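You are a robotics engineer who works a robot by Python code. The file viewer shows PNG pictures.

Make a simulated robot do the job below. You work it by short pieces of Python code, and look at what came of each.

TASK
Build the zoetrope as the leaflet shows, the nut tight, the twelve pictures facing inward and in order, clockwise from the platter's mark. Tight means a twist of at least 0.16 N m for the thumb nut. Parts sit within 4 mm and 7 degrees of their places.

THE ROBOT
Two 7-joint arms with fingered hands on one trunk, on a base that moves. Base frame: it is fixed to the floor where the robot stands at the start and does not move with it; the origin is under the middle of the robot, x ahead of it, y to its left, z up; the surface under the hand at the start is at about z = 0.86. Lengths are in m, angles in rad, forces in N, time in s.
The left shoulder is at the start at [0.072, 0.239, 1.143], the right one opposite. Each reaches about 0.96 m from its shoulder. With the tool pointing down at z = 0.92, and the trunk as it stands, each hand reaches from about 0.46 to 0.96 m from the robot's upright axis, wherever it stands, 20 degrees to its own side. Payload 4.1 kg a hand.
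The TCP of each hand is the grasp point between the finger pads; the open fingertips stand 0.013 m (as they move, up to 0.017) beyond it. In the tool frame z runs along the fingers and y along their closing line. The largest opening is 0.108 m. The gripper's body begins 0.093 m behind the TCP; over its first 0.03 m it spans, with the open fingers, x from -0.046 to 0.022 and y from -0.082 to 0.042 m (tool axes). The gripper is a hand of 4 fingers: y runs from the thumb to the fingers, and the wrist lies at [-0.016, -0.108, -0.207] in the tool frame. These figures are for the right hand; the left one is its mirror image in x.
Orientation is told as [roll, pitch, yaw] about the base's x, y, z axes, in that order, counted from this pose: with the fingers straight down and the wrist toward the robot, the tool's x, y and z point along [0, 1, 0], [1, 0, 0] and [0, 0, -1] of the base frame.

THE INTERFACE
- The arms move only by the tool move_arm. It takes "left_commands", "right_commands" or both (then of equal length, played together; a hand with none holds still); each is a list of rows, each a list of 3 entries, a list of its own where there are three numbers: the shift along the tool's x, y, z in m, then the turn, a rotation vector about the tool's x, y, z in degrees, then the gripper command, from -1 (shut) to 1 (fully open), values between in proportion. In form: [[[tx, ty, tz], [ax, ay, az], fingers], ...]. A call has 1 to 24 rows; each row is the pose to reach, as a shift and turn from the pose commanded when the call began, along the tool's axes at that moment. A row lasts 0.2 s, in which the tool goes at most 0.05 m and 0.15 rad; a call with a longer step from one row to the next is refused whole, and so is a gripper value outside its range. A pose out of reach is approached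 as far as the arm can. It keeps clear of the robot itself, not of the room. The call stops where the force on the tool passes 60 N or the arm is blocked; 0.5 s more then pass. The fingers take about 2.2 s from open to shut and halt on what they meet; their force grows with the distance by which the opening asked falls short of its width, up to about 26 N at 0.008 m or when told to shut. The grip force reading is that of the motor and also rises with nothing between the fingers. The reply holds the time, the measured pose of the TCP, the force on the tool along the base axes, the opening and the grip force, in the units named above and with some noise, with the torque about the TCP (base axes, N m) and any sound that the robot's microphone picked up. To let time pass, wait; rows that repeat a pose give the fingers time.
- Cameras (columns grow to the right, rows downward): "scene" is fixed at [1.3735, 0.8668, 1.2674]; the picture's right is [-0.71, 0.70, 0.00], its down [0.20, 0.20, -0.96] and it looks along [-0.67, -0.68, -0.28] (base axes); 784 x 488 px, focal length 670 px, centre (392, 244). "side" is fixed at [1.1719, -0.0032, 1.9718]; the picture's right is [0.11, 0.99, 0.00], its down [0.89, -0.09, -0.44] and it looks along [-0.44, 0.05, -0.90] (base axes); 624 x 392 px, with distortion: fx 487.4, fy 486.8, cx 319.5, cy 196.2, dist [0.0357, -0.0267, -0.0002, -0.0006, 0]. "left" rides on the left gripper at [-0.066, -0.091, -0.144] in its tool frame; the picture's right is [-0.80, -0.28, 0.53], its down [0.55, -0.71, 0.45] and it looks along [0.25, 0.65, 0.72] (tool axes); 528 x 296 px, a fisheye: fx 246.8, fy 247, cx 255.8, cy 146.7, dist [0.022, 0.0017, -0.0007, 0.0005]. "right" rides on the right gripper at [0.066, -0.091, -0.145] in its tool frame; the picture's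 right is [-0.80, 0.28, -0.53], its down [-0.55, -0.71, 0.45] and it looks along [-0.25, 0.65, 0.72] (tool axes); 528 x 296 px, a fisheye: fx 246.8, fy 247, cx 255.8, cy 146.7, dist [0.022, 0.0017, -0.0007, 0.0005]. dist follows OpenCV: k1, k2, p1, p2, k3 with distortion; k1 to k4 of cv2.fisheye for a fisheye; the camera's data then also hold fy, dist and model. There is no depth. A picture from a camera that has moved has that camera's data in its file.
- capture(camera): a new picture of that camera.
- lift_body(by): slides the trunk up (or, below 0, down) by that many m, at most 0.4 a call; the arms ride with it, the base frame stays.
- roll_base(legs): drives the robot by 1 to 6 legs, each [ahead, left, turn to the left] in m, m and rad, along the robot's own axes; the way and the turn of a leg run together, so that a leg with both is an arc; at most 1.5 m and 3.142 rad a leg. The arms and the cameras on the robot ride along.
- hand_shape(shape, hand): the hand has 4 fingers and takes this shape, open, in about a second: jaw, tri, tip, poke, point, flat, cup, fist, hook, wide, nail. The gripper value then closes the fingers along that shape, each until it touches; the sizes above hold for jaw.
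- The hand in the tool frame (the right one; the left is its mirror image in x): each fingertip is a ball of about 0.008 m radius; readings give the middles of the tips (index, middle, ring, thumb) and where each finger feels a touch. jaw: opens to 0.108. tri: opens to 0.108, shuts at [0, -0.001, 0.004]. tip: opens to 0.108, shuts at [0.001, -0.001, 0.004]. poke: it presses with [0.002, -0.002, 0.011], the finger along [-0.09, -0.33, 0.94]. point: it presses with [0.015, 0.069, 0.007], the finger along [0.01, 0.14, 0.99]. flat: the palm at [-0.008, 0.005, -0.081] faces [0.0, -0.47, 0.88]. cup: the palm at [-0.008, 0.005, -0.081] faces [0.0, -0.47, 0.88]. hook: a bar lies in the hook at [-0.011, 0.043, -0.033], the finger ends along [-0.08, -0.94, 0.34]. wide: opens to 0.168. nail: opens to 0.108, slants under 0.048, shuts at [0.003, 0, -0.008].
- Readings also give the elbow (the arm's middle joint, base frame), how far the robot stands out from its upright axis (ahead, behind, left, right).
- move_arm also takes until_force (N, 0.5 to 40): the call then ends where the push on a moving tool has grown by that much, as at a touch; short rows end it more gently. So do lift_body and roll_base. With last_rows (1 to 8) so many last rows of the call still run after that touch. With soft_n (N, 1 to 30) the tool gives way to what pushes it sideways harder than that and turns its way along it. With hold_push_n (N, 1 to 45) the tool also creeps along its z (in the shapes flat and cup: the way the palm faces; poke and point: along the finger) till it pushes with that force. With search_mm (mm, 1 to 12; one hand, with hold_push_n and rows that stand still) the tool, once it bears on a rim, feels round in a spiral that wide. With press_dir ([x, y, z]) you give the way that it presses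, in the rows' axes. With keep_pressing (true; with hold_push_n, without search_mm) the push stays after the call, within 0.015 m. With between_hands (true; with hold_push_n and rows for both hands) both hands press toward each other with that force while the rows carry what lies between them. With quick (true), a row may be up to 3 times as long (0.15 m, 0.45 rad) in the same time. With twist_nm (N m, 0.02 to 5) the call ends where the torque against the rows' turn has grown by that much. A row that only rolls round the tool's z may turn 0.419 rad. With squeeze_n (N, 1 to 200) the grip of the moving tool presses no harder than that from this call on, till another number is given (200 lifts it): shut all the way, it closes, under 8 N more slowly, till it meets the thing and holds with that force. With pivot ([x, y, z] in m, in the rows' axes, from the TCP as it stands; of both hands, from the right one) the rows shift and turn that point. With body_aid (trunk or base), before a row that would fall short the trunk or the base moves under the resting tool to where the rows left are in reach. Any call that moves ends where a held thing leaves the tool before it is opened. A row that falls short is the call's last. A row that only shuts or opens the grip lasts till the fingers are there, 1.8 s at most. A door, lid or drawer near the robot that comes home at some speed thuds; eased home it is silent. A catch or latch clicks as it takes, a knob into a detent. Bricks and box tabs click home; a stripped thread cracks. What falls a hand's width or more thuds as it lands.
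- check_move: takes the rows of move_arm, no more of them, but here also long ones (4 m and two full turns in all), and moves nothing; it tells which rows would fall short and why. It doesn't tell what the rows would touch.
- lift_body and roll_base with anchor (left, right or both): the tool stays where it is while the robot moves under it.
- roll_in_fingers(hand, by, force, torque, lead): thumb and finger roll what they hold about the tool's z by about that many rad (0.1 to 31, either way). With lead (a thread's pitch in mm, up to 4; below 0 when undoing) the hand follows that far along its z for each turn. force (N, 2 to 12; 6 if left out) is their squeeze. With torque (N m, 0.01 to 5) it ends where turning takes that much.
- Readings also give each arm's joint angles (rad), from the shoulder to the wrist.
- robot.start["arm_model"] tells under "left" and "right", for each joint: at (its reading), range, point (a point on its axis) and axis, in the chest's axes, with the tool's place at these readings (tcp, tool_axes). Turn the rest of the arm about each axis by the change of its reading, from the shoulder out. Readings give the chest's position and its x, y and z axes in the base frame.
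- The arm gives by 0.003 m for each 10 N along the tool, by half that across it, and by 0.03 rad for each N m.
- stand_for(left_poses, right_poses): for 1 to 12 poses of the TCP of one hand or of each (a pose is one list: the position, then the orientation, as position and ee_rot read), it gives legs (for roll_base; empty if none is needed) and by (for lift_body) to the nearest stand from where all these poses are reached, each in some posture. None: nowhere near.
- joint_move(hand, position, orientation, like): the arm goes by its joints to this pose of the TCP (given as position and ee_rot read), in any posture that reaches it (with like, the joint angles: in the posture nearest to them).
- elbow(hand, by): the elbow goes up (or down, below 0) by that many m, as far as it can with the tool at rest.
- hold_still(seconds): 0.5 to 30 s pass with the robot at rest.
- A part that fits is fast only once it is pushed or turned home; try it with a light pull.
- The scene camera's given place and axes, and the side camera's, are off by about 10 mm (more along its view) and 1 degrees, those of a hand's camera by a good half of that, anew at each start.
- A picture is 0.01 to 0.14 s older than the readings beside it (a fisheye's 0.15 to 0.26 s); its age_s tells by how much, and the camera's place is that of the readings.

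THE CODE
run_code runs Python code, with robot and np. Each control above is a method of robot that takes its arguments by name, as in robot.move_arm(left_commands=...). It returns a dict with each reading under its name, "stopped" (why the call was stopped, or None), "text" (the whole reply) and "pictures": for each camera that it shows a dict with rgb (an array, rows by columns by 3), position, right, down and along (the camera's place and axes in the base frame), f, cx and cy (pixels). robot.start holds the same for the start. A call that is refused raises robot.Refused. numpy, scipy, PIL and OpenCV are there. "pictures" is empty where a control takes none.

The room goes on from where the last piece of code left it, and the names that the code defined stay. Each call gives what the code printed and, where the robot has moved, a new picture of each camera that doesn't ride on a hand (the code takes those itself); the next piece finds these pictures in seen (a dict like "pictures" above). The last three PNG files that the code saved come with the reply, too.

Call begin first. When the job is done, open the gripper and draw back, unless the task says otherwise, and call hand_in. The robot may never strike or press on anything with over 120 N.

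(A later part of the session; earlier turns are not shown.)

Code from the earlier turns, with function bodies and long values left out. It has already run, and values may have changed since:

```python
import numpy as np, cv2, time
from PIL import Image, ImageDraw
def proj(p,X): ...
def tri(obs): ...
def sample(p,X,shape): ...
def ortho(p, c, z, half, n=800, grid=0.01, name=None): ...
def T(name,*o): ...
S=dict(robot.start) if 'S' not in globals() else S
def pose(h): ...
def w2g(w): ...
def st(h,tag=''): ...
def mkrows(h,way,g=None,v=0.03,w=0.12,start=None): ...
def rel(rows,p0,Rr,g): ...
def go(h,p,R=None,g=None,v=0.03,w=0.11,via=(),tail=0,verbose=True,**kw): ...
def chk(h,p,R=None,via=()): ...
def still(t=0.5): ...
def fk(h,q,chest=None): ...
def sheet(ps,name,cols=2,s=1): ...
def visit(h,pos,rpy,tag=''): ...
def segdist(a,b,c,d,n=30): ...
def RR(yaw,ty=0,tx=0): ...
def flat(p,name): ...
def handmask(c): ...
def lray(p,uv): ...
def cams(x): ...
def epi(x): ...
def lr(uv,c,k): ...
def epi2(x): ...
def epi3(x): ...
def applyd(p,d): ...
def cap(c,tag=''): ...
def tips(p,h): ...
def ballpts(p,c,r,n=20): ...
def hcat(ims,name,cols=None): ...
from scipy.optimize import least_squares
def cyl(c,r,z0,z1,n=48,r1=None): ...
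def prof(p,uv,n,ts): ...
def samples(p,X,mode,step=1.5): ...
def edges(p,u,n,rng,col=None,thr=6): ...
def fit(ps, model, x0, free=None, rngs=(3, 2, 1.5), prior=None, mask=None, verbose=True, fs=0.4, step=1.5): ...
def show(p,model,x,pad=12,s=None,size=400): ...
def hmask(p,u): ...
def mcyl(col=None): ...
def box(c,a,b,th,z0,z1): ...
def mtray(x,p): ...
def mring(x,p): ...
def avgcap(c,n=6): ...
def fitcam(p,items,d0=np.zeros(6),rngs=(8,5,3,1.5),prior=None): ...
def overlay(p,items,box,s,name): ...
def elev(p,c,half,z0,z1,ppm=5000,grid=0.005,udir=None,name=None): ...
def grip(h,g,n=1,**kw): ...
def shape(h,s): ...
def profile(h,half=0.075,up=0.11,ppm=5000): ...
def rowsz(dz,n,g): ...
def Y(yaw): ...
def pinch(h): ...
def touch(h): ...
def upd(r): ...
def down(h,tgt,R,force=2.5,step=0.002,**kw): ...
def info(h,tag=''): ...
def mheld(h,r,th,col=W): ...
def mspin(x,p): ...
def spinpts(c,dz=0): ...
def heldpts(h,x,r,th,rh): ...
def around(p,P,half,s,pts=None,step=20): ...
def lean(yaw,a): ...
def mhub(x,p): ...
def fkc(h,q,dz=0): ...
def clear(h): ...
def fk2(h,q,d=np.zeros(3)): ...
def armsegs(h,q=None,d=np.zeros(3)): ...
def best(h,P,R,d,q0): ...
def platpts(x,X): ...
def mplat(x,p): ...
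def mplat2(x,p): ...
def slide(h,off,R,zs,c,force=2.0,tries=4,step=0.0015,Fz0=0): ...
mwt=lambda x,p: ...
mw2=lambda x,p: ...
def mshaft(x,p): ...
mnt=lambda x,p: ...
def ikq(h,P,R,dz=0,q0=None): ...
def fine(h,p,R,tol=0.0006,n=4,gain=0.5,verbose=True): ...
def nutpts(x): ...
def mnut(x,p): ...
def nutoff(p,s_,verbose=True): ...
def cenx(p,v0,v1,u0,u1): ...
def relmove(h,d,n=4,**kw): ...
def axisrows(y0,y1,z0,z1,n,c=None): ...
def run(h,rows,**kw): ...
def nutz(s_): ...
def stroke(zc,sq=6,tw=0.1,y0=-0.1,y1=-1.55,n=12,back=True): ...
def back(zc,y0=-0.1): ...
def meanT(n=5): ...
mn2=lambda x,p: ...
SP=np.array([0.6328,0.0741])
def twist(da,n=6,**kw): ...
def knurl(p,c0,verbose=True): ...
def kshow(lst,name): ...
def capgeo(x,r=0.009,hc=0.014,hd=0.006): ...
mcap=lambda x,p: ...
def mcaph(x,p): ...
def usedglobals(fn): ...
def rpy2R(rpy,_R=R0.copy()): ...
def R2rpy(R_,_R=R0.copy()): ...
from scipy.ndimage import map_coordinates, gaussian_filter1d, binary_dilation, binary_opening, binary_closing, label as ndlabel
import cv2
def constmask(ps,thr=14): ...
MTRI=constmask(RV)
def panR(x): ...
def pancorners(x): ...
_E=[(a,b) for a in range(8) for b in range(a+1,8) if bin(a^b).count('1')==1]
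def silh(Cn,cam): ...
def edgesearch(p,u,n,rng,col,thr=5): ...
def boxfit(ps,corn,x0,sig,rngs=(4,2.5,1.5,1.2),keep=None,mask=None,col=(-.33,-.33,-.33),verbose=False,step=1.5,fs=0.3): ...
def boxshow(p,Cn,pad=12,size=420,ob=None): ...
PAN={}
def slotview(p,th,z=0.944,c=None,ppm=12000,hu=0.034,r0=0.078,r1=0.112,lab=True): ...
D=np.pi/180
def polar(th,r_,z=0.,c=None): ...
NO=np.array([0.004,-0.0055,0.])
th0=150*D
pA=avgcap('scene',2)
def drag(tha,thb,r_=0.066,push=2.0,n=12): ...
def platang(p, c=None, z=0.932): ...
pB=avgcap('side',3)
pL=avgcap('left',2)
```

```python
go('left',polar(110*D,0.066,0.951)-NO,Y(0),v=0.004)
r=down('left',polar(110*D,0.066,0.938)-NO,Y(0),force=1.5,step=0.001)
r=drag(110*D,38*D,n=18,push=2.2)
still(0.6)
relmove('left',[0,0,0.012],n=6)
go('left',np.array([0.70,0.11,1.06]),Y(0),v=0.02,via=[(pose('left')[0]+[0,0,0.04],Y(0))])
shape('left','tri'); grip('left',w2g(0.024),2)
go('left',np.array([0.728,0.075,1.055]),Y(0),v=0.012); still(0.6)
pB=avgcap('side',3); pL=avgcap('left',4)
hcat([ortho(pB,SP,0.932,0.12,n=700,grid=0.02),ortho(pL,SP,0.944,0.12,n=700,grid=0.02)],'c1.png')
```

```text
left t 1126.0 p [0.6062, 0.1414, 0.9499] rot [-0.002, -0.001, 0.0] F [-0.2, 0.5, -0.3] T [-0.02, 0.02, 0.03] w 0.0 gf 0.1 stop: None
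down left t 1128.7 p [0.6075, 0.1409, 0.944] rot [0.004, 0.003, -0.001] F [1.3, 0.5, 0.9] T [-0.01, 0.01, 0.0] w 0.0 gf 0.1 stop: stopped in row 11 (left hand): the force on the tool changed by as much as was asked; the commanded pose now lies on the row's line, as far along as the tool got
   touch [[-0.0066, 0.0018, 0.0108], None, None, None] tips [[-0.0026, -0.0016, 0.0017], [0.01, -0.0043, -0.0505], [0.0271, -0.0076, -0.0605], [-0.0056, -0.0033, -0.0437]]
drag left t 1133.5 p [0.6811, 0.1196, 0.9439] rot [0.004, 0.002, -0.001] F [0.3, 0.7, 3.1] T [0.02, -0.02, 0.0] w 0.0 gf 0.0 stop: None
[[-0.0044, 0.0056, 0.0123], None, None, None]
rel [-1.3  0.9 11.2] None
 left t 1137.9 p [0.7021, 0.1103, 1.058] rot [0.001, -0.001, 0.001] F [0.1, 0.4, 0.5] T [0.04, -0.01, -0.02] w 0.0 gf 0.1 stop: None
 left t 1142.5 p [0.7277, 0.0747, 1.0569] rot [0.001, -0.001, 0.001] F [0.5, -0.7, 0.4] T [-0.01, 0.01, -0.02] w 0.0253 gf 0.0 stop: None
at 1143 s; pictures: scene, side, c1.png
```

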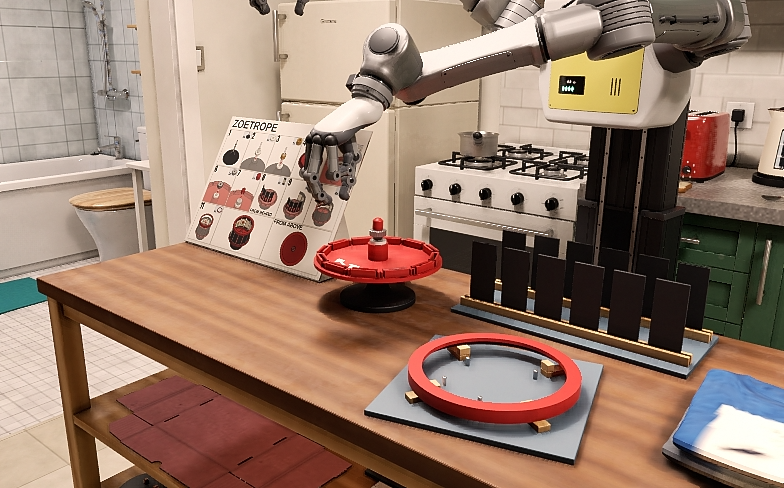

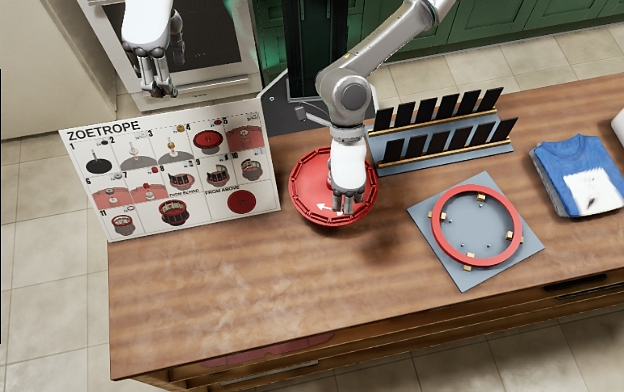

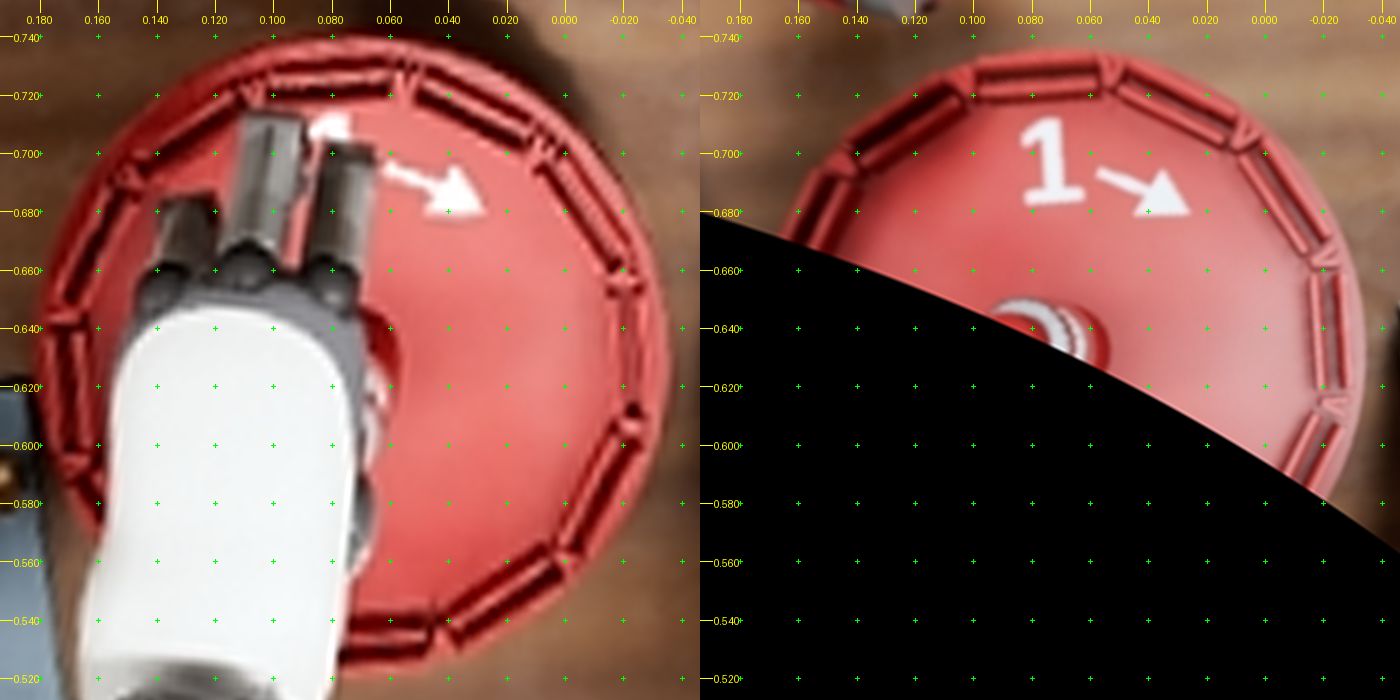

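```python
TPL=pL
def slotprof(p,th,c,z=0.944):
    er=np.array([np.cos(th),np.sin(th),0]); et=np.array([np.sin(th),-np.cos(th),0]); C_=np.array([c[0],c[1],z])
    g=p['rgb'].astype(np.float32)[...,:2].mean(-1)
    def smp(t,r_):
        X=C_+t[...,None]*et+r_[...,None]*er; u=proj(p,X.reshape(-1,3)); return map_coordinates(g,[u[:,1],u[:,0]],order=3,mode='nearest').reshape(t.shape)
    rr=np.arange(0.084,0.106,0.0001); tt=np.arange(-0.03,0.0301,0.0001)
    out=[]
    for a,b in((-0.016,-0.004),(0.004,0.016)):
        t,r_=np.meshgrid(np.linspace(a,b,13),rr); pr=smp(t,r_).mean(1); m=(rr>0.0875)&(rr<0.0935); out.append(rr[m][np.argmax(pr[m])])
    ri=np.mean(out)
    t,r_=np.meshgrid(tt,ri+np.linspace(-0.0005,0.0005,3)); p1=smp(t,r_).mean(0)
    t,r_=np.meshgrid(tt,ri+np.linspace(0.004,0.007,5)); p2=smp(t,r_).mean(0)
    t,r_=np.meshgrid(np.linspace(-0.015,0.015,21),rr); p3=smp(t,r_).mean(1)
    return out,tt,p1,p2,rr,p3
import matplotlib
matplotlib.use('Agg'); import matplotlib.pyplot as plt
```

```text
Traceback (most recent call last):
  File "code121", line 16, in <module>
    import matplotlib
ModuleNotFoundError: No module named 'matplotlib'
at 1143 s; pictures: none, as the robot has not moved
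```

```python
def plot(curves,w=816,h=300,xt=None):
    im=Image.new('RGB',(w,h),'white'); dr=ImageDraw.Draw(im); x0=min(c[0].min() for c in curves); x1=max(c[0].max() for c in curves); y0=min(c[1].min() for c in curves); y1=max(c[1].max() for c in curves)
    for t in (xt if xt is not None else np.linspace(x0,x1,7)):
        X=(t-x0)/(x1-x0)*(w-1); dr.line([(X,0),(X,h)],fill=(220,220,220)); dr.text((X+1,h-12),'%g'%round(t,4),fill='black')
    for (x,y),col in zip(curves,['red','blue','green','orange','purple','black']*3):
        dr.line(list(zip((x-x0)/(x1-x0)*(w-1),(h-15)*(1-(y-y0)/(y1-y0+1e-9)))),fill=col)
    return im
th_=3*D
o_,tt,p1,p2,rr,p3=slotprof(TPL,th_,SP); print(o_)
hcat([slotview(TPL,th_),slotview(TPL,th_-90*D),plot([(tt*1000,p1),(tt*1000,p2)],h=408,xt=range(-30,31,2)),plot([(rr*1000,p3)],h=408,xt=range(84,106,1))],'o.png',cols=2)
```

```text
[np.float64(0.09000000000000018), np.float64(0.09020000000000018)]
at 1143 s; pictures: o.png
```

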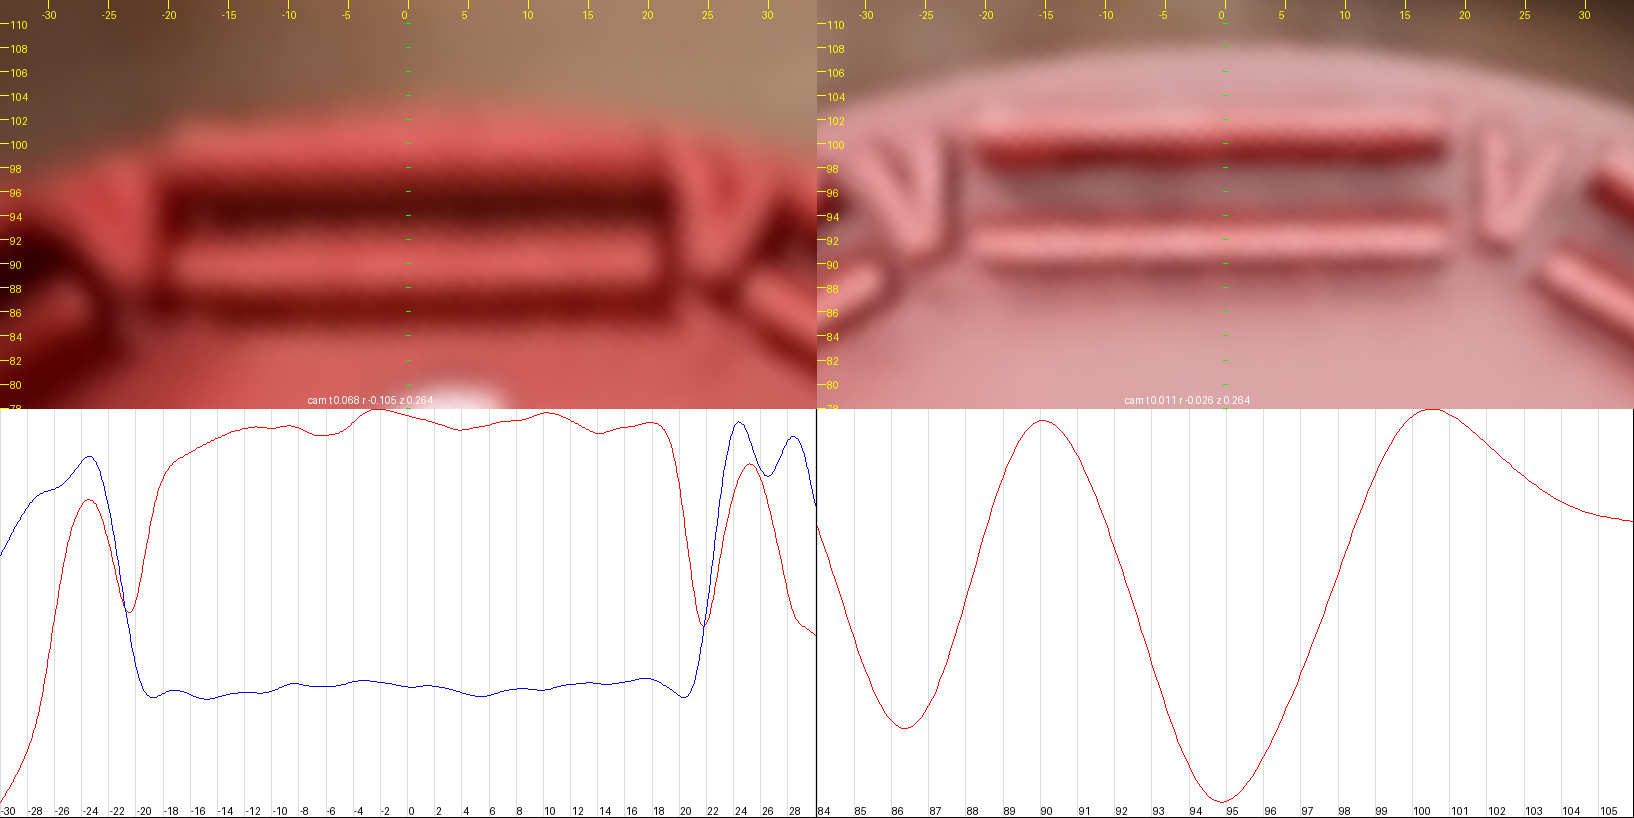

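```python
TPLX=dict(th=3*D,t=0.0006,r=0.0951)
PINCH=np.array([0.0003,-0.0005,0.0037])
ZTOP=0.977
def pickpose(k,depth=0.012):
    x=PAN[k]; Rk=Y(0.12); g=np.array([x[0],x[1],ZTOP])-panR(x)[:,2]*depth
    return g-Rk@PINCH,Rk
def topick(k):
    p,Rk=pickpose(k); Pn,Rn=pose('left')
    via=[]
    if Pn[0]>0.6: via=[(np.array([0.62,0.22,max(Pn[2],1.09)]),Rk)]
    go('left',p+[0,0,0.032],Rk,v=0.025,via=via+[(p+[0,0,0.07],Rk)],verbose=False)
    fine('left',p+[0,0,0.026],Rk,n=2)
    return p,Rk
p,Rk=topick(1)
still(0.5); pl=avgcap('left',3)
x_=boxfit([pl],lambda x,p:pancorners(x),np.r_[PAN[1][:2],ZTOP,PAN[1][3:6],0.0435,0.003],[.003,.003,0,0,.01,0,0,0],keep=lambda X,p,*a:X[:,2]>0.895,mask=MTRI)
print(np.round(x_-PAN[1],4),boxfit.n)
hcat([boxshow(pl,pancorners(x_),pad=40,size=700),around(avgcap('scene',2),PAN[1][:3],50,7)],'c1.png'); print(S['left_joint angles'],S['left_fingertips'])
```

```text
fine left [-0.2  0.5  0.7] rot 0.005 n 1 t 1152.3
[ 0.0015  0.001  -0.0019  0.      0.0033  0.      0.0005 -0.0008] 58
[1.094, 1.536, -1.721, 2.349, 0.38, -0.949, 1.719] [[-0.0092, 0.0192, 0.0038], [0.0093, 0.0188, 0.0034], [0.0273, -0.0081, -0.0587], [0.0006, -0.0207, 0.0036]]
at 1153 s; pictures: scene, side, c1.png
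```

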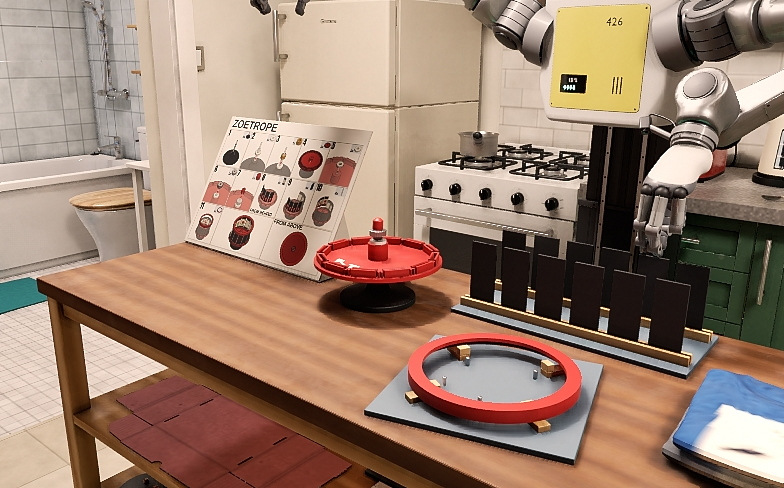

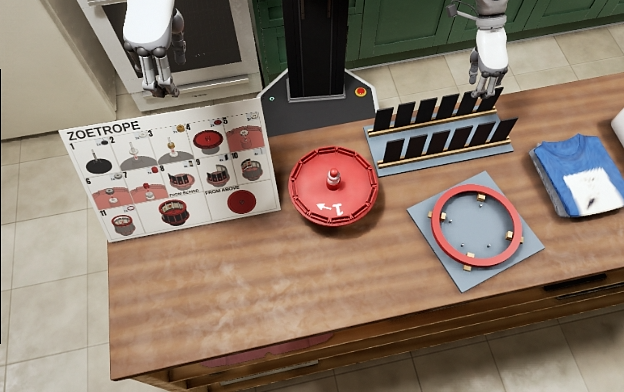

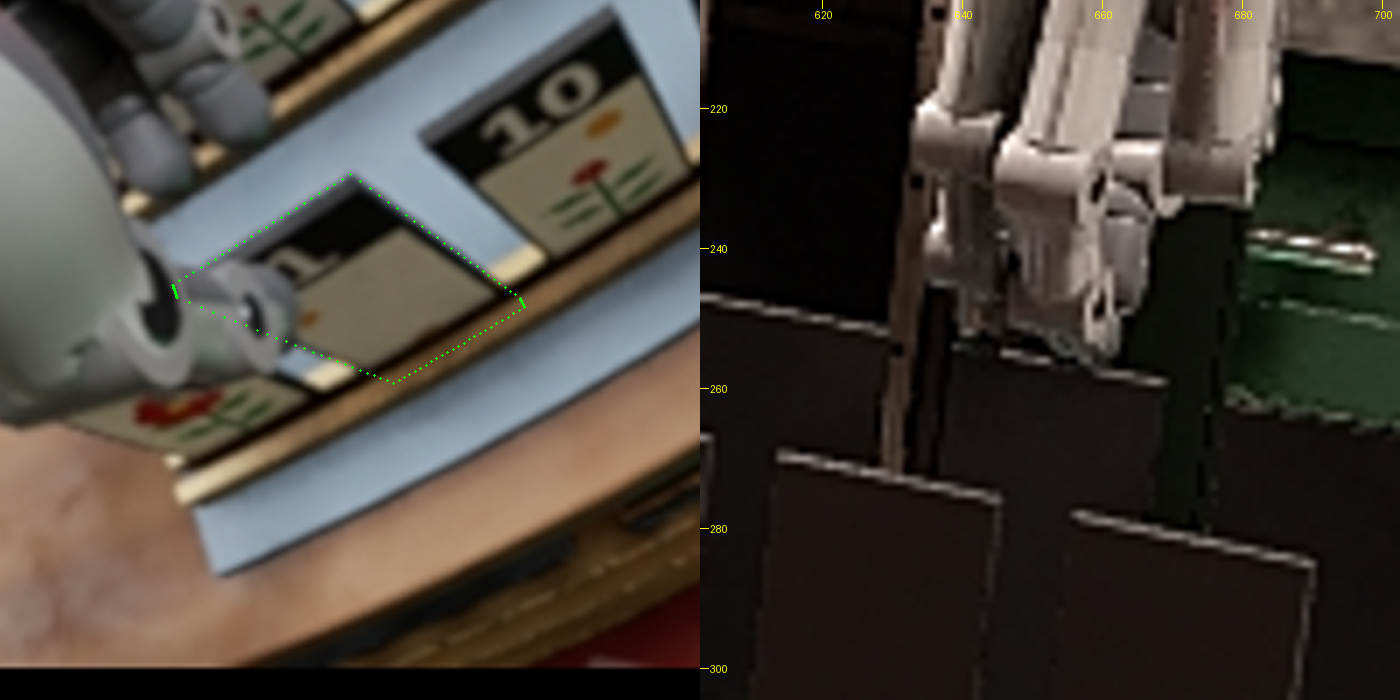

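```python
p=p+[0.0018,0.0007,0]
r=down('left',p,Rk,force=2.0,step=0.004)
fine('left',p,Rk,n=2)
r=grip('left',-1,2,squeeze_n=8); still(0.6)
print(S['left_mean force'],S['left_gripper_width'],S['left_gripper_force'],touch('left'),S['left_fingertips'])
pl=avgcap('left',3)
hcat([boxshow(pl,pancorners(x_),pad=40,size=700),around(avgcap('scene',2),PAN[1][:3],50,7)],'c1.png')
```

```text
down left t 1154.6 p [0.4249, 0.4506, 0.9693] rot [-0.008, -0.003, 0.126] F [-0.3, 0.1, -0.7] T [-0.01, 0.0, 0.02] w 0.0253 gf 0.1 stop: None
   touch None tips [[-0.0092, 0.0192, 0.0038], [0.0093, 0.0188, 0.0034], [0.0273, -0.0081, -0.0587], [0.0006, -0.0207, 0.0036]]
fine left [-0.   0.5 -0.2] rot 0.004 n 1 t 1155.8
[0.42, -0.06, -0.07] 0.0 7.8 [[-0.0106, -0.0007, 0.0051], [0.0095, -0.0003, 0.0034], None, [-0.0018, -0.0045, 0.0029]] [[-0.01, 0.0051, 0.0059], [0.0087, 0.0054, 0.0043], [0.0279, -0.0058, -0.0691], [-0.0012, -0.0099, 0.0027]]
at 1158 s; pictures: scene, side, c1.png
```

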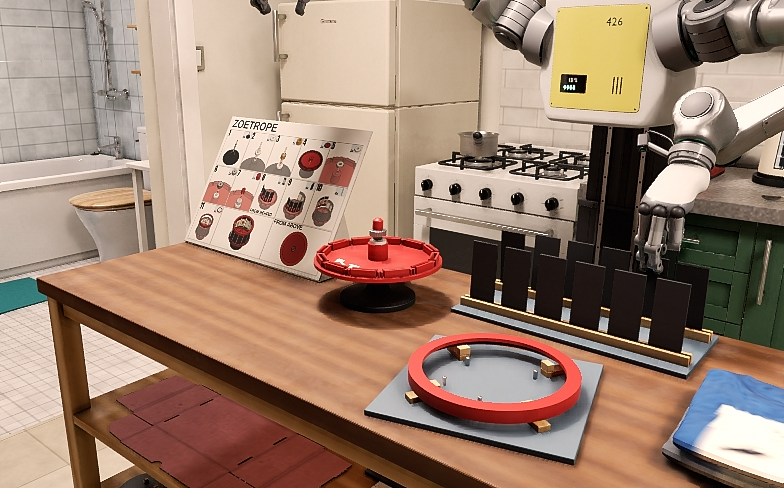

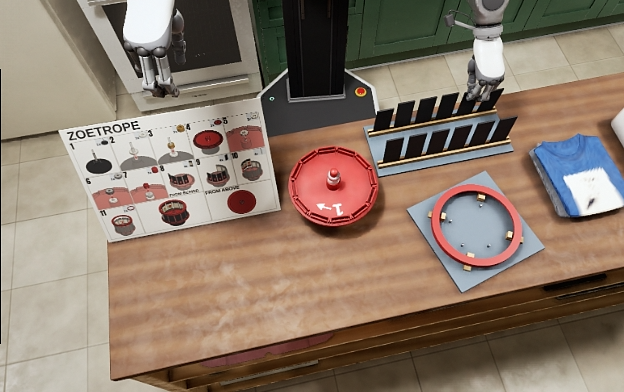

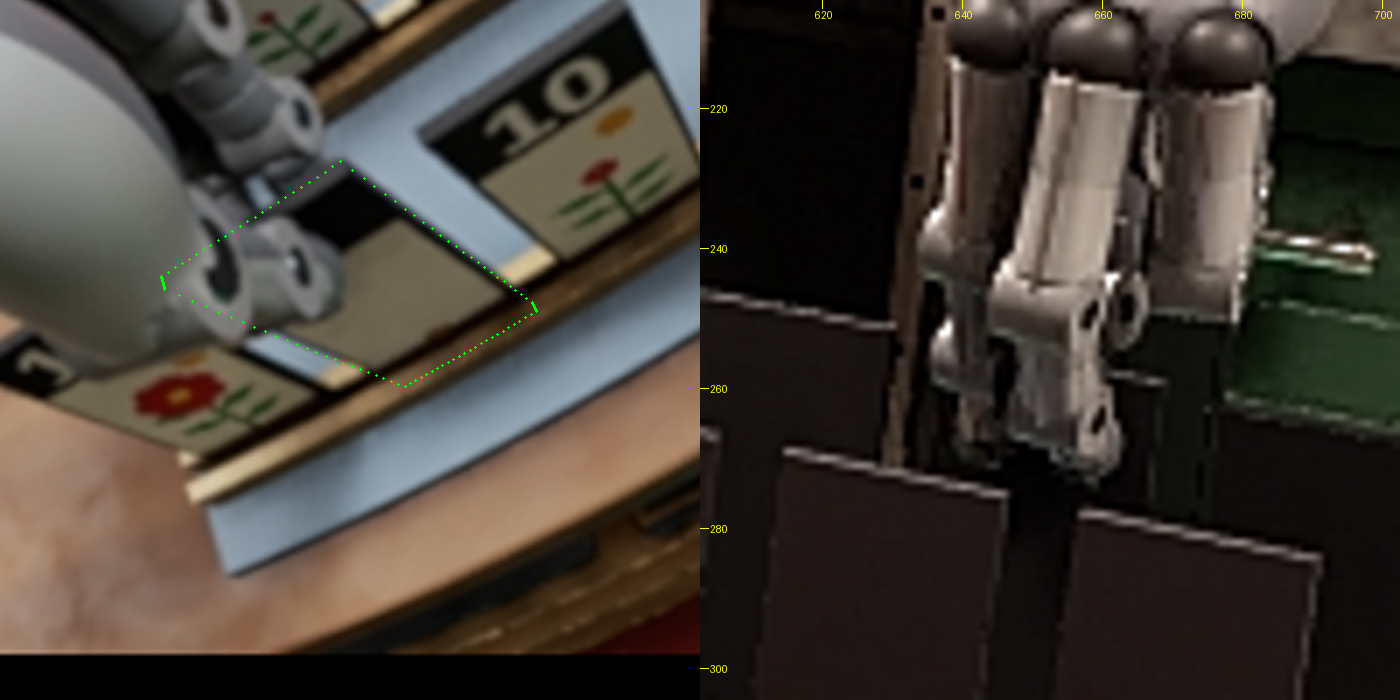

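```python
PINCH=np.array([-0.0003,-0.0023,0.004])
Pn,Rn=pose('left')
r=run('left',[(Pn+[0,0,0.003*i],Rn) for i in range(1,9)]); st('left'); 
go('left',Pn+[0,0,0.06],Rk,v=0.008); still(0.6)
print(touch('left'),S['left_fingertips'])
pl=avgcap('left',3); ps=avgcap('scene',3)
def heldcorn(x,p):
    # x: top centre (tool), yaw, lean, roll in a frame with axes (tool y, tool x, -tool z)
    s=p['S']; Pt=np.array(s['left_position']); Rt=rpy2R(s['left_ee_rot'])@np.array([[0,1,0],[1,0,0],[0,0,-1.]])
    return pancorners(x)@Rt.T+Pt
XH0=np.array([-0.0023,0,0.0085,0,0,0,0.0435,0.003,0.110])
hcat([boxshow(pl,heldcorn(XH0,pl),pad=30,size=800),boxshow(ps,heldcorn(XH0,ps),pad=20,size=800)],'c1.png')
```

```text
left t 1160.2 p [0.4254, 0.4509, 0.9929] rot [0.002, 0.0, 0.12] F [-0.1, -0.4, -0.3] T [0.01, -0.01, -0.04] w 0.0 gf 8.0 stop: None
 left t 1161.7 p [0.4261, 0.4538, 1.0283] rot [0.002, 0.0, 0.12] F [0.0, -0.1, -0.7] T [-0.03, -0.03, -0.01] w 0.0 gf 8.4 stop: None
[[-0.0095, -0.0005, 0.0037], [0.009, 0.0002, 0.0045], None, [-0.0016, -0.0044, 0.0027]] [[-0.01, 0.0051, 0.0059], [0.0087, 0.0054, 0.0043], [0.0271, -0.0038, -0.0714], [-0.0012, -0.0099, 0.0027]]
at 1162 s; pictures: scene, side, c1.png
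```

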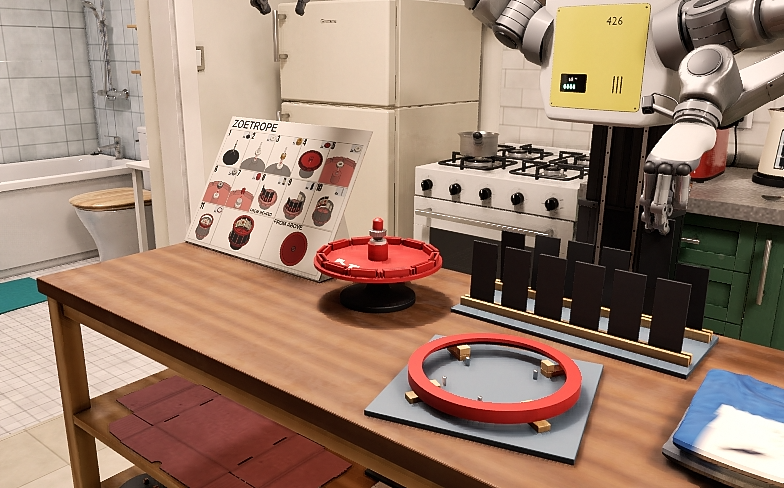

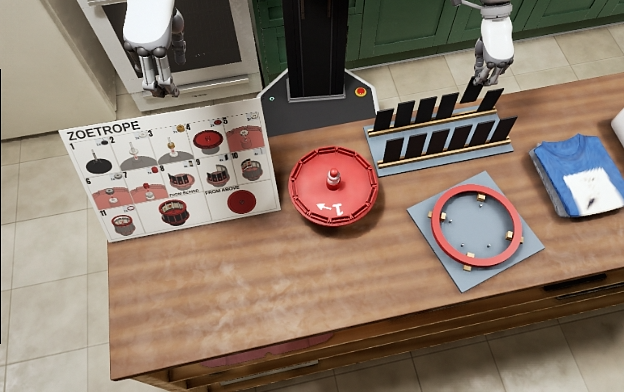

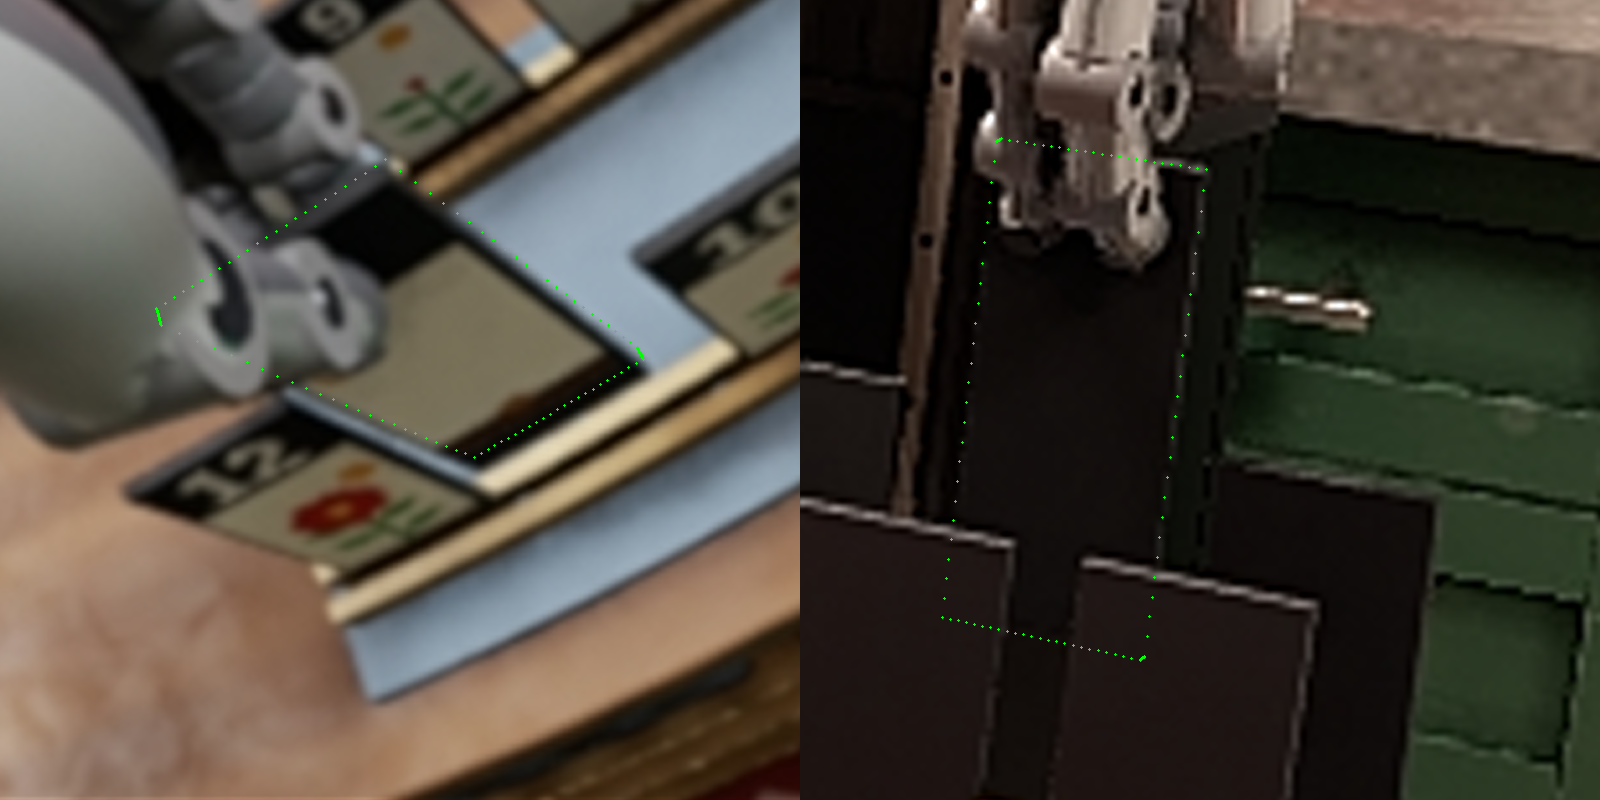

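```python
def toslot(th,zh=1.072):
    Pn,Rn=pose('left'); Rw=Y(th); top=polar(th,0.0985,0)
    way=[(np.array([Pn[0],Pn[1],1.105]),Rn),(np.array([0.58,0.26,1.165]),Y(0.1)),(top+[0,0,1.165],Rw)]
    if Pn[1]<0.3: way[1]=(np.array([max(Pn[0],0.50),0.22,1.165]),Y(0.1))
    go('left',way[-1][0],Rw,v=0.022,via=way[:-1],tail=1)
    return top,Rw
top,Rw=toslot(3*D)
still(0.4); plH=avgcap('left',3); psH=avgcap('scene',4)
go('left',top+[0,0,1.072],Rw,v=0.012); still(0.6)
pl=avgcap('left',4); ps=avgcap('scene',4)
kp=lambda X,p,*a:np.ones(len(X),bool)
MCL=binary_dilation(MTRI,iterations=1).copy()
m_=np.zeros(MTRI.shape,np.uint8); u_=proj(pl,heldcorn(XH0,pl).mean(0)*0+pose('left')[0]+Rw@np.array([0,-0.008,0.003]))[0]; cv2.circle(m_,(int(u_[0]),int(u_[1])),20,1,-1)
u_=proj(pl,pose('left')[0]+Rw@np.array([-0.01,0.012,-0.012]))[0]; cv2.circle(m_,(int(u_[0]),int(u_[1])),14,1,-1); MCL|=m_>0
def kheld(X,p,t,A,B):
    if p['cam']=='scene': return X[:,2]<p['S']['left_position'][2]-0.018
    return np.ones(len(X),bool)
XH=boxfit([plH,psH,pl,ps],heldcorn,XH0,[.002,.002,.002,.03,.04,.03,.002,.0003,.003],keep=kheld,mask=MCL)
print(np.round(XH,4),boxfit.n,boxfit.med)
hcat([boxshow(q_,heldcorn(XH,q_),pad=25,size=700) for q_ in(plH,psH,pl,ps)],'c1.png',cols=2)
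```

```text
left t 1169.9 p [0.7332, 0.0799, 1.1613] rot [0.003, -0.002, 0.053] F [0.7, -0.3, -0.2] T [0.0, 0.01, 0.0] w 0.0 gf 8.0 stop: None
Traceback (most recent call last):
  File "code126", line 8, in <module>
    still(0.4); plH=avgcap('left',3); psH=avgcap('scene',4)
    ~~~~~^^^^^
Refused: 0.4 is not a number from 0.5 to 30
at 1170 s; pictures: scene, side
```

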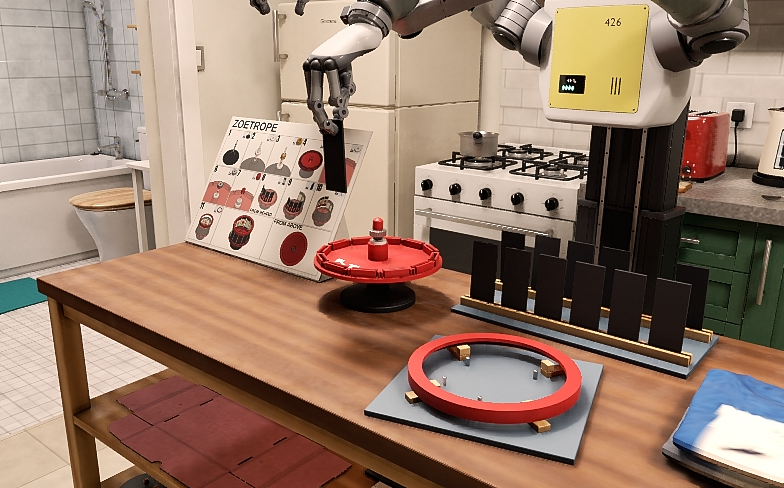

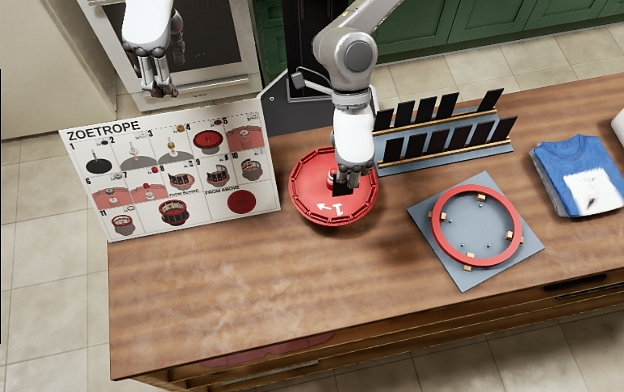

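```python
still(0.5); plH=avgcap('left',3); psH=avgcap('scene',4)
go('left',top+[0,0,1.072],Rw,v=0.012); still(0.6)
pl=avgcap('left',4); ps=avgcap('scene',4)
MCL=binary_dilation(MTRI,iterations=1).copy()
m_=np.zeros(MTRI.shape,np.uint8); u_=proj(pl,pose('left')[0]+Rw@np.array([0,-0.008,0.003]))[0]; cv2.circle(m_,(int(u_[0]),int(u_[1])),20,1,-1)
u_=proj(pl,pose('left')[0]+Rw@np.array([-0.01,0.012,-0.012]))[0]; cv2.circle(m_,(int(u_[0]),int(u_[1])),14,1,-1); MCL|=m_>0
def kheld(X,p,t,A,B):
    if p['cam']=='scene': return X[:,2]<p['S']['left_position'][2]-0.018
    return np.ones(len(X),bool)
XH=boxfit([plH,psH,pl,ps],heldcorn,XH0,[.002,.002,.002,.03,.04,.03,.002,.0003,.003],keep=kheld,mask=MCL)
print(np.round(XH,4),boxfit.n,boxfit.med)
hcat([boxshow(q_,heldcorn(XH,q_),pad=25,size=700) for q_ in(plH,psH,pl,ps)],'c1.png',cols=2)
```

```text
left t 1172.5 p [0.7298, 0.0777, 1.072] rot [-0.003, 0.003, 0.053] F [0.7, -0.4, 0.1] T [-0.01, 0.01, 0.03] w 0.0 gf 7.8 stop: None
[-0.0038 -0.0016  0.0063  0.0109  0.0381  0.0099  0.0437  0.0029  0.1074] 261 0.1294177349118786
at 1173 s; pictures: scene, side, c1.png
```

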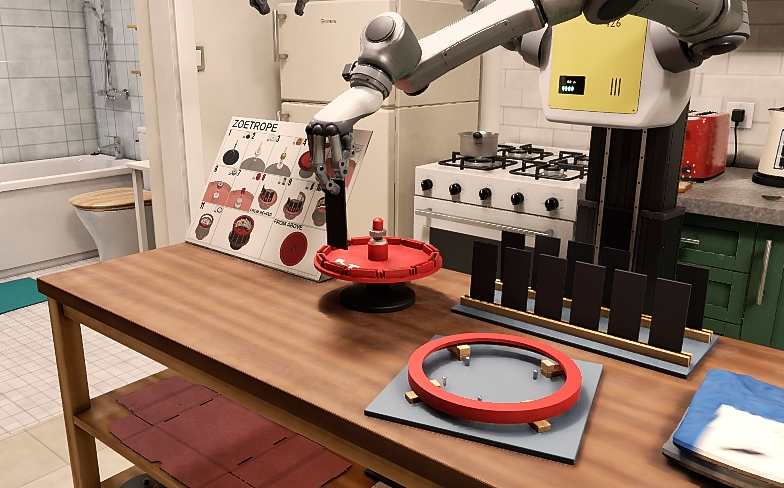

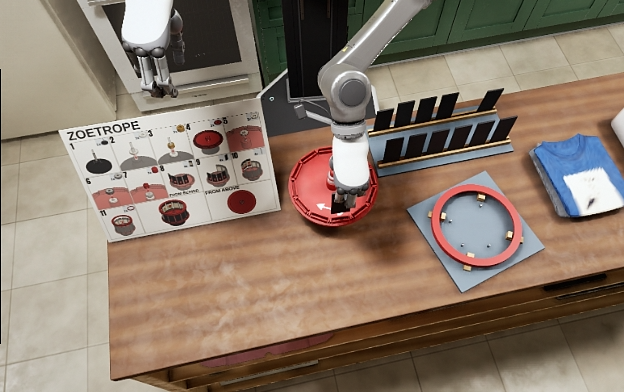

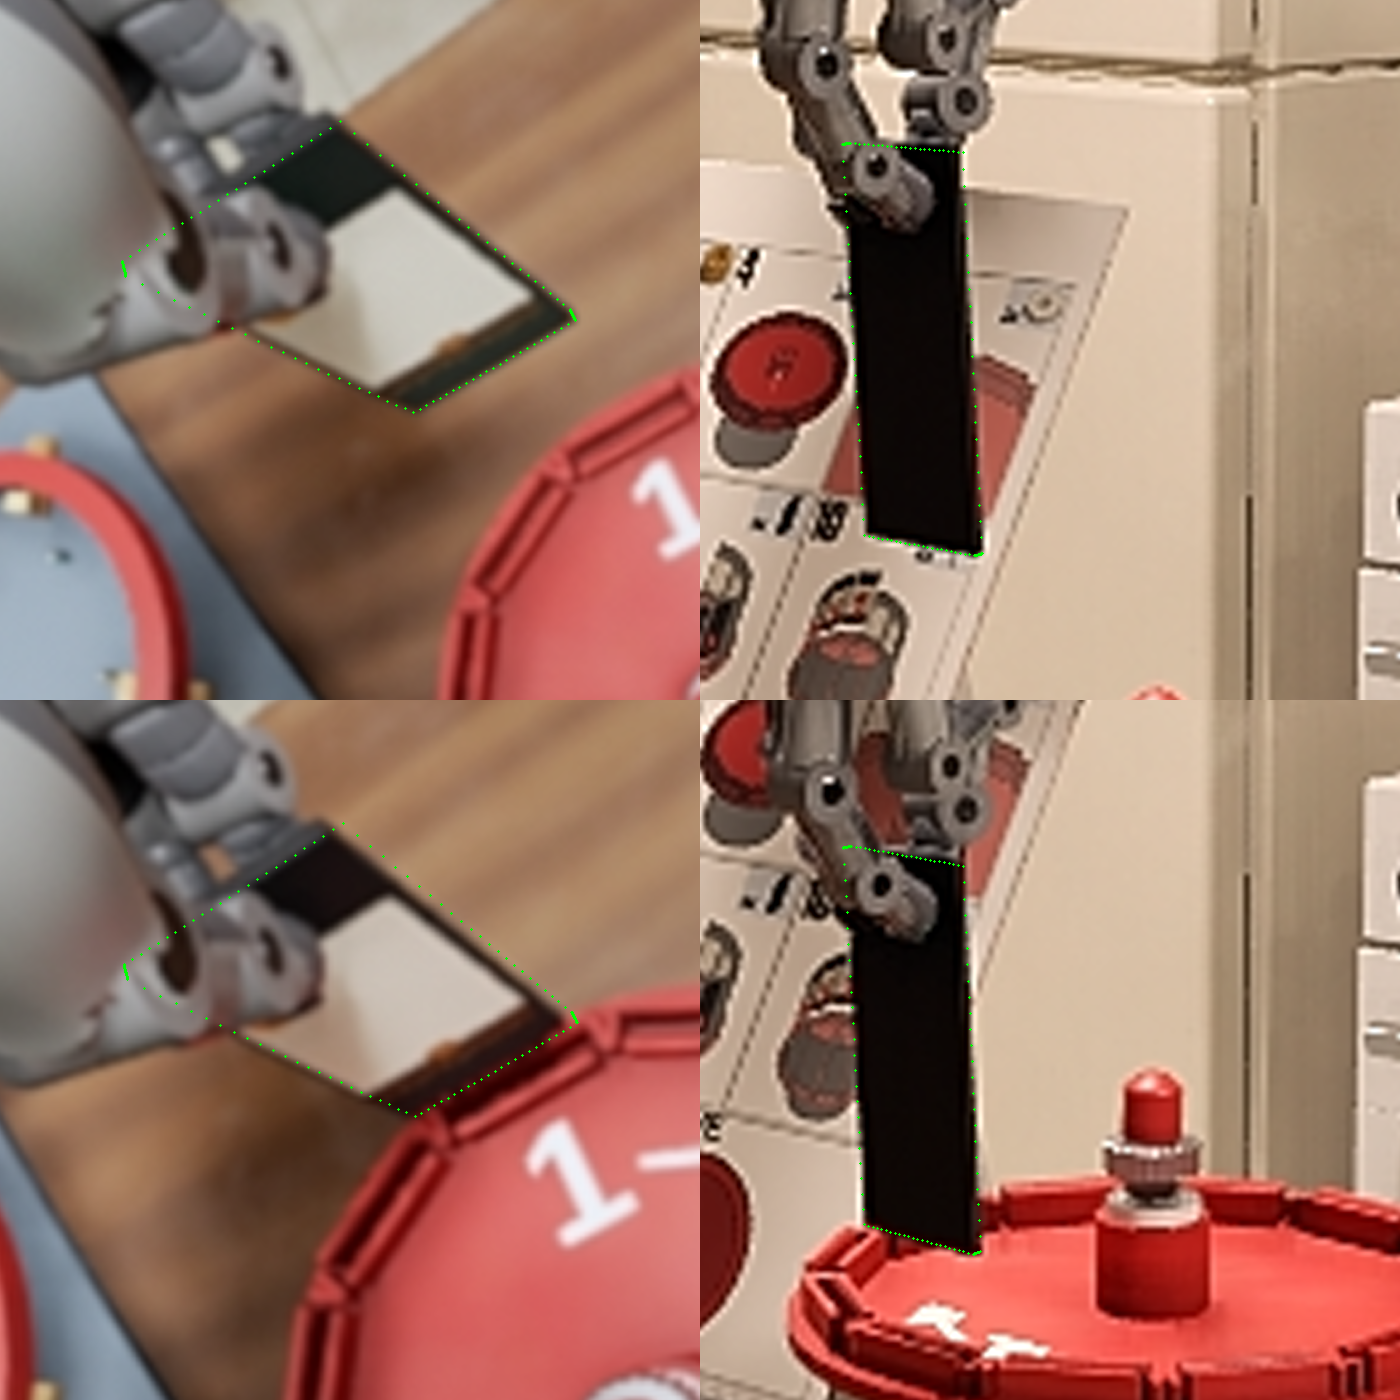

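```python
from scipy.optimize import minimize
from scipy.ndimage import gaussian_filter
ZS=0.944
def lum(p):
    if '_lum' not in p:
        g=np.log(p['rgb'].astype(np.float32)[...,:2].mean(-1)+25); p['_lum']=g
    return p['_lum']
_tt,_rr=np.meshgrid(np.arange(-0.027,0.0401,0.0005),np.arange(-0.012,0.0081,0.0005))
def slotgrid(c,yaw):
    er=np.array([np.cos(yaw),np.sin(yaw),0]); et=np.array([np.sin(yaw),-np.cos(yaw),0])
    return (np.array([c[0],c[1],ZS])+_tt[...,None]*et+_rr[...,None]*er).reshape(-1,3)
def smpl(p,X):
    u=proj(p,X); return map_coordinates(lum(p),[u[:,1],u[:,0]],order=1,mode='nearest').reshape(_tt.shape),u
_c0=polar(TPLX['th'],TPLX['r'])[:2]+TPLX['t']*np.array([np.sin(TPLX['th']),-np.cos(TPLX['th'])]); _y0=TPLX['th']-0.2*D
TIMG=smpl(TPL,slotgrid(_c0,_y0))[0]
TREG=np.hypot(_tt,_rr+0.095)<0.1015
TREG&=np.hypot(_tt,_rr+0.095)>0.0845
def hp(a,m):
    mf=m.astype(float); return (a-gaussian_filter(a*mf,7)/np.maximum(gaussian_filter(mf,7),1e-3))*mf
def polymask(p,Cns,dil=2):
    m=np.zeros(p['rgb'].shape[:2],np.uint8)
    for Cn in Cns:
        pts=np.concatenate([np.linspace(Cn[a],Cn[b],8) for a,b in _E]); cv2.fillConvexPoly(m,cv2.convexHull(np.round(proj(p,pts)).astype(np.int32)),1)
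    return binary_dilation(m>0,iterations=dil)
def slotfit(p,th,occ,span=4*D,tmax=0.04,tmin=-0.027):
    om=polymask(p,occ)|MCL if occ else MCL
    def mk(c,yaw):
        u=proj(p,slotgrid(c,yaw)); return TREG&(_tt<=tmax)&(_tt>=tmin)&~om[np.clip(u[:,1].round().astype(int),0,295),np.clip(u[:,0].round().astype(int),0,527)].reshape(_tt.shape)
    def sc(c,yaw,m,Th=None):
        a=hp(smpl(p,slotgrid(c,yaw))[0],m); b=hp(TIMG,m) if Th is None else Th; return (a*b).sum()/np.sqrt((a*a).sum()*(b*b).sum()+1e-9)
    best_=(-1,)
    for t_ in np.arange(th-span,th+span+1e-6,0.6*D):
        for r_ in(0.0925,0.094,0.0955,0.097):
            c=polar(t_,r_)[:2]; s=sc(c,t_,mk(c,t_))
            if s>best_[0]: best_=(s,c,t_)
    _,c,yw=best_
    for it in range(2):
        m=mk(c,yw); Th=hp(TIMG,m); y_pr=np.arctan2(c[1]-SP[1],c[0]-SP[0])
        f=lambda z:-sc(c+z[:2]*1e-3,yw+z[2]*0.02,m,Th)+0.004*((yw+z[2]*0.02-y_pr)/0.02)**2
        o=minimize(f,np.zeros(3),method='Nelder-Mead',options=dict(initial_simplex=np.r_[np.zeros((1,3)),0.5*np.eye(3)],xatol=0.02,fatol=1e-5)); c=c+o.x[:2]*1e-3; yw=yw+o.x[2]*0.02
    return c,yw,-o.fun,int(m.sum())
def facepts():
    a,b=np.meshgrid(np.arange(-0.0205,0.0206,0.0007),np.arange(-0.102,-0.006,0.0015)); return np.stack([np.full(a.size,-0.0015),a.ravel(),b.ravel()],1)
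def held2base(x,p,Q):
    s=p['S']; Rt=rpy2R(s['left_ee_rot'])@np.array([[0,1,0],[1,0,0],[0,0,-1.]]); return (Q@panR(x).T+x[:3])@Rt.T+np.array(s['left_position'])
def track(pref,xref,p,x0=None):
    Q=facepts(); u=proj(pref,held2base(xref,pref,Q)); ok=~MCL[u[:,1].round().astype(int),u[:,0].round().astype(int)]
    ok&=~binary_dilation(MCL,iterations=2)[u[:,1].round().astype(int),u[:,0].round().astype(int)]; Q=Q[ok]; u=u[ok]
    gs=lambda q:gaussian_filter(lum(q),0.6)
    ga,gb=gs(pref),gs(p); a=map_coordinates(ga,[u[:,1],u[:,0]],order=1); Bm=np.stack([a,np.ones_like(a),Q[:,1]*a*20,Q[:,2]*a*10,Q[:,1]*20,Q[:,2]*10],1); Pi=np.linalg.pinv(Bm)
    ix=[0,1,3,4,5]; sg=np.array([.002,.002,.015,.03,.02]); x0=xref if x0 is None else x0
    def res(z):
        x=xref.copy(); x[ix]+=z*sg; v=proj(p,held2base(x,p,Q)); b=map_coordinates(gb,[v[:,1],v[:,0]],order=1); e=b-Bm@(Pi@b); return np.r_[e,0.25*z]
    o=least_squares(res,(x0-xref)[ix]/sg,diff_step=None,x_scale=1,method='lm',jac='2-point'); x=xref.copy(); x[ix]+=o.x*sg; track.rms=np.sqrt(np.mean(o.fun[:-5]**2))
    return x
def botpose(x,p):
    B=held2base(x,p,np.array([[0,0,-x[8]],[0,0.02,-x[8]],[0,-0.02,-x[8]],[0,0,0]])); d=B[1]-B[2]; up=(B[3]-B[0])/x[8]
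    return B[0],np.arctan2(-d[0],d[1]),up
XH1=boxfit([plH,psH],heldcorn,XH,[.002,.002,.002,.03,.04,.03,.002,.0003,.003],keep=kheld,mask=MCL); print(np.round(XH1,4))
XHs=boxfit([psH,ps],heldcorn,XH,[.002,.002,.002,.0,.04,.0,.002,.0,.003],keep=kheld,mask=MCL); print('scene only',np.round(XHs,4))
XH2=track(plH,XH1,pl); print(np.round(XH2,4),track.rms)
print(botpose(XH1,pl),botpose(XH2,pl))
print(slotfit(TPL,3*D,[]),_c0,_y0)
print(slotfit(pl,3*D,[heldcorn(XH2,pl)]))
hcat([boxshow(plH,heldcorn(XH1,plH),pad=15,size=900),boxshow(pl,heldcorn(XH2,pl),pad=15,size=900)],'c1.png',cols=2)
```

```text
[-0.0033 -0.0015  0.0056  0.0147  0.0444  0.0075  0.0434  0.0029  0.1064]
scene only [-0.0031 -0.0012  0.0063  0.0109  0.0432  0.0099  0.0436  0.0029  0.1073]
[-0.0033 -0.0014  0.0056  0.0147  0.0438  0.0077  0.0434  0.0029  0.1064] 0.14213927555853342
(array([0.7219, 0.0762, 0.9709]), np.float64(0.06737715637532289), array([ 0.0477, -0.0013,  0.9989])) (array([0.722 , 0.0763, 0.9709]), np.float64(0.0673756143742527), array([ 0.047 , -0.0015,  0.9989]))
(array([0.7278, 0.0785]), np.float64(0.04860592320247757), np.float64(0.999925605595107), 4305) [0.7278 0.0785] 0.04886921905584123
(array([0.7261, 0.0794]), np.float64(0.05778453900261817), np.float64(0.9373387699766295), 3422)
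at 1173 s; pictures: c1.png
```

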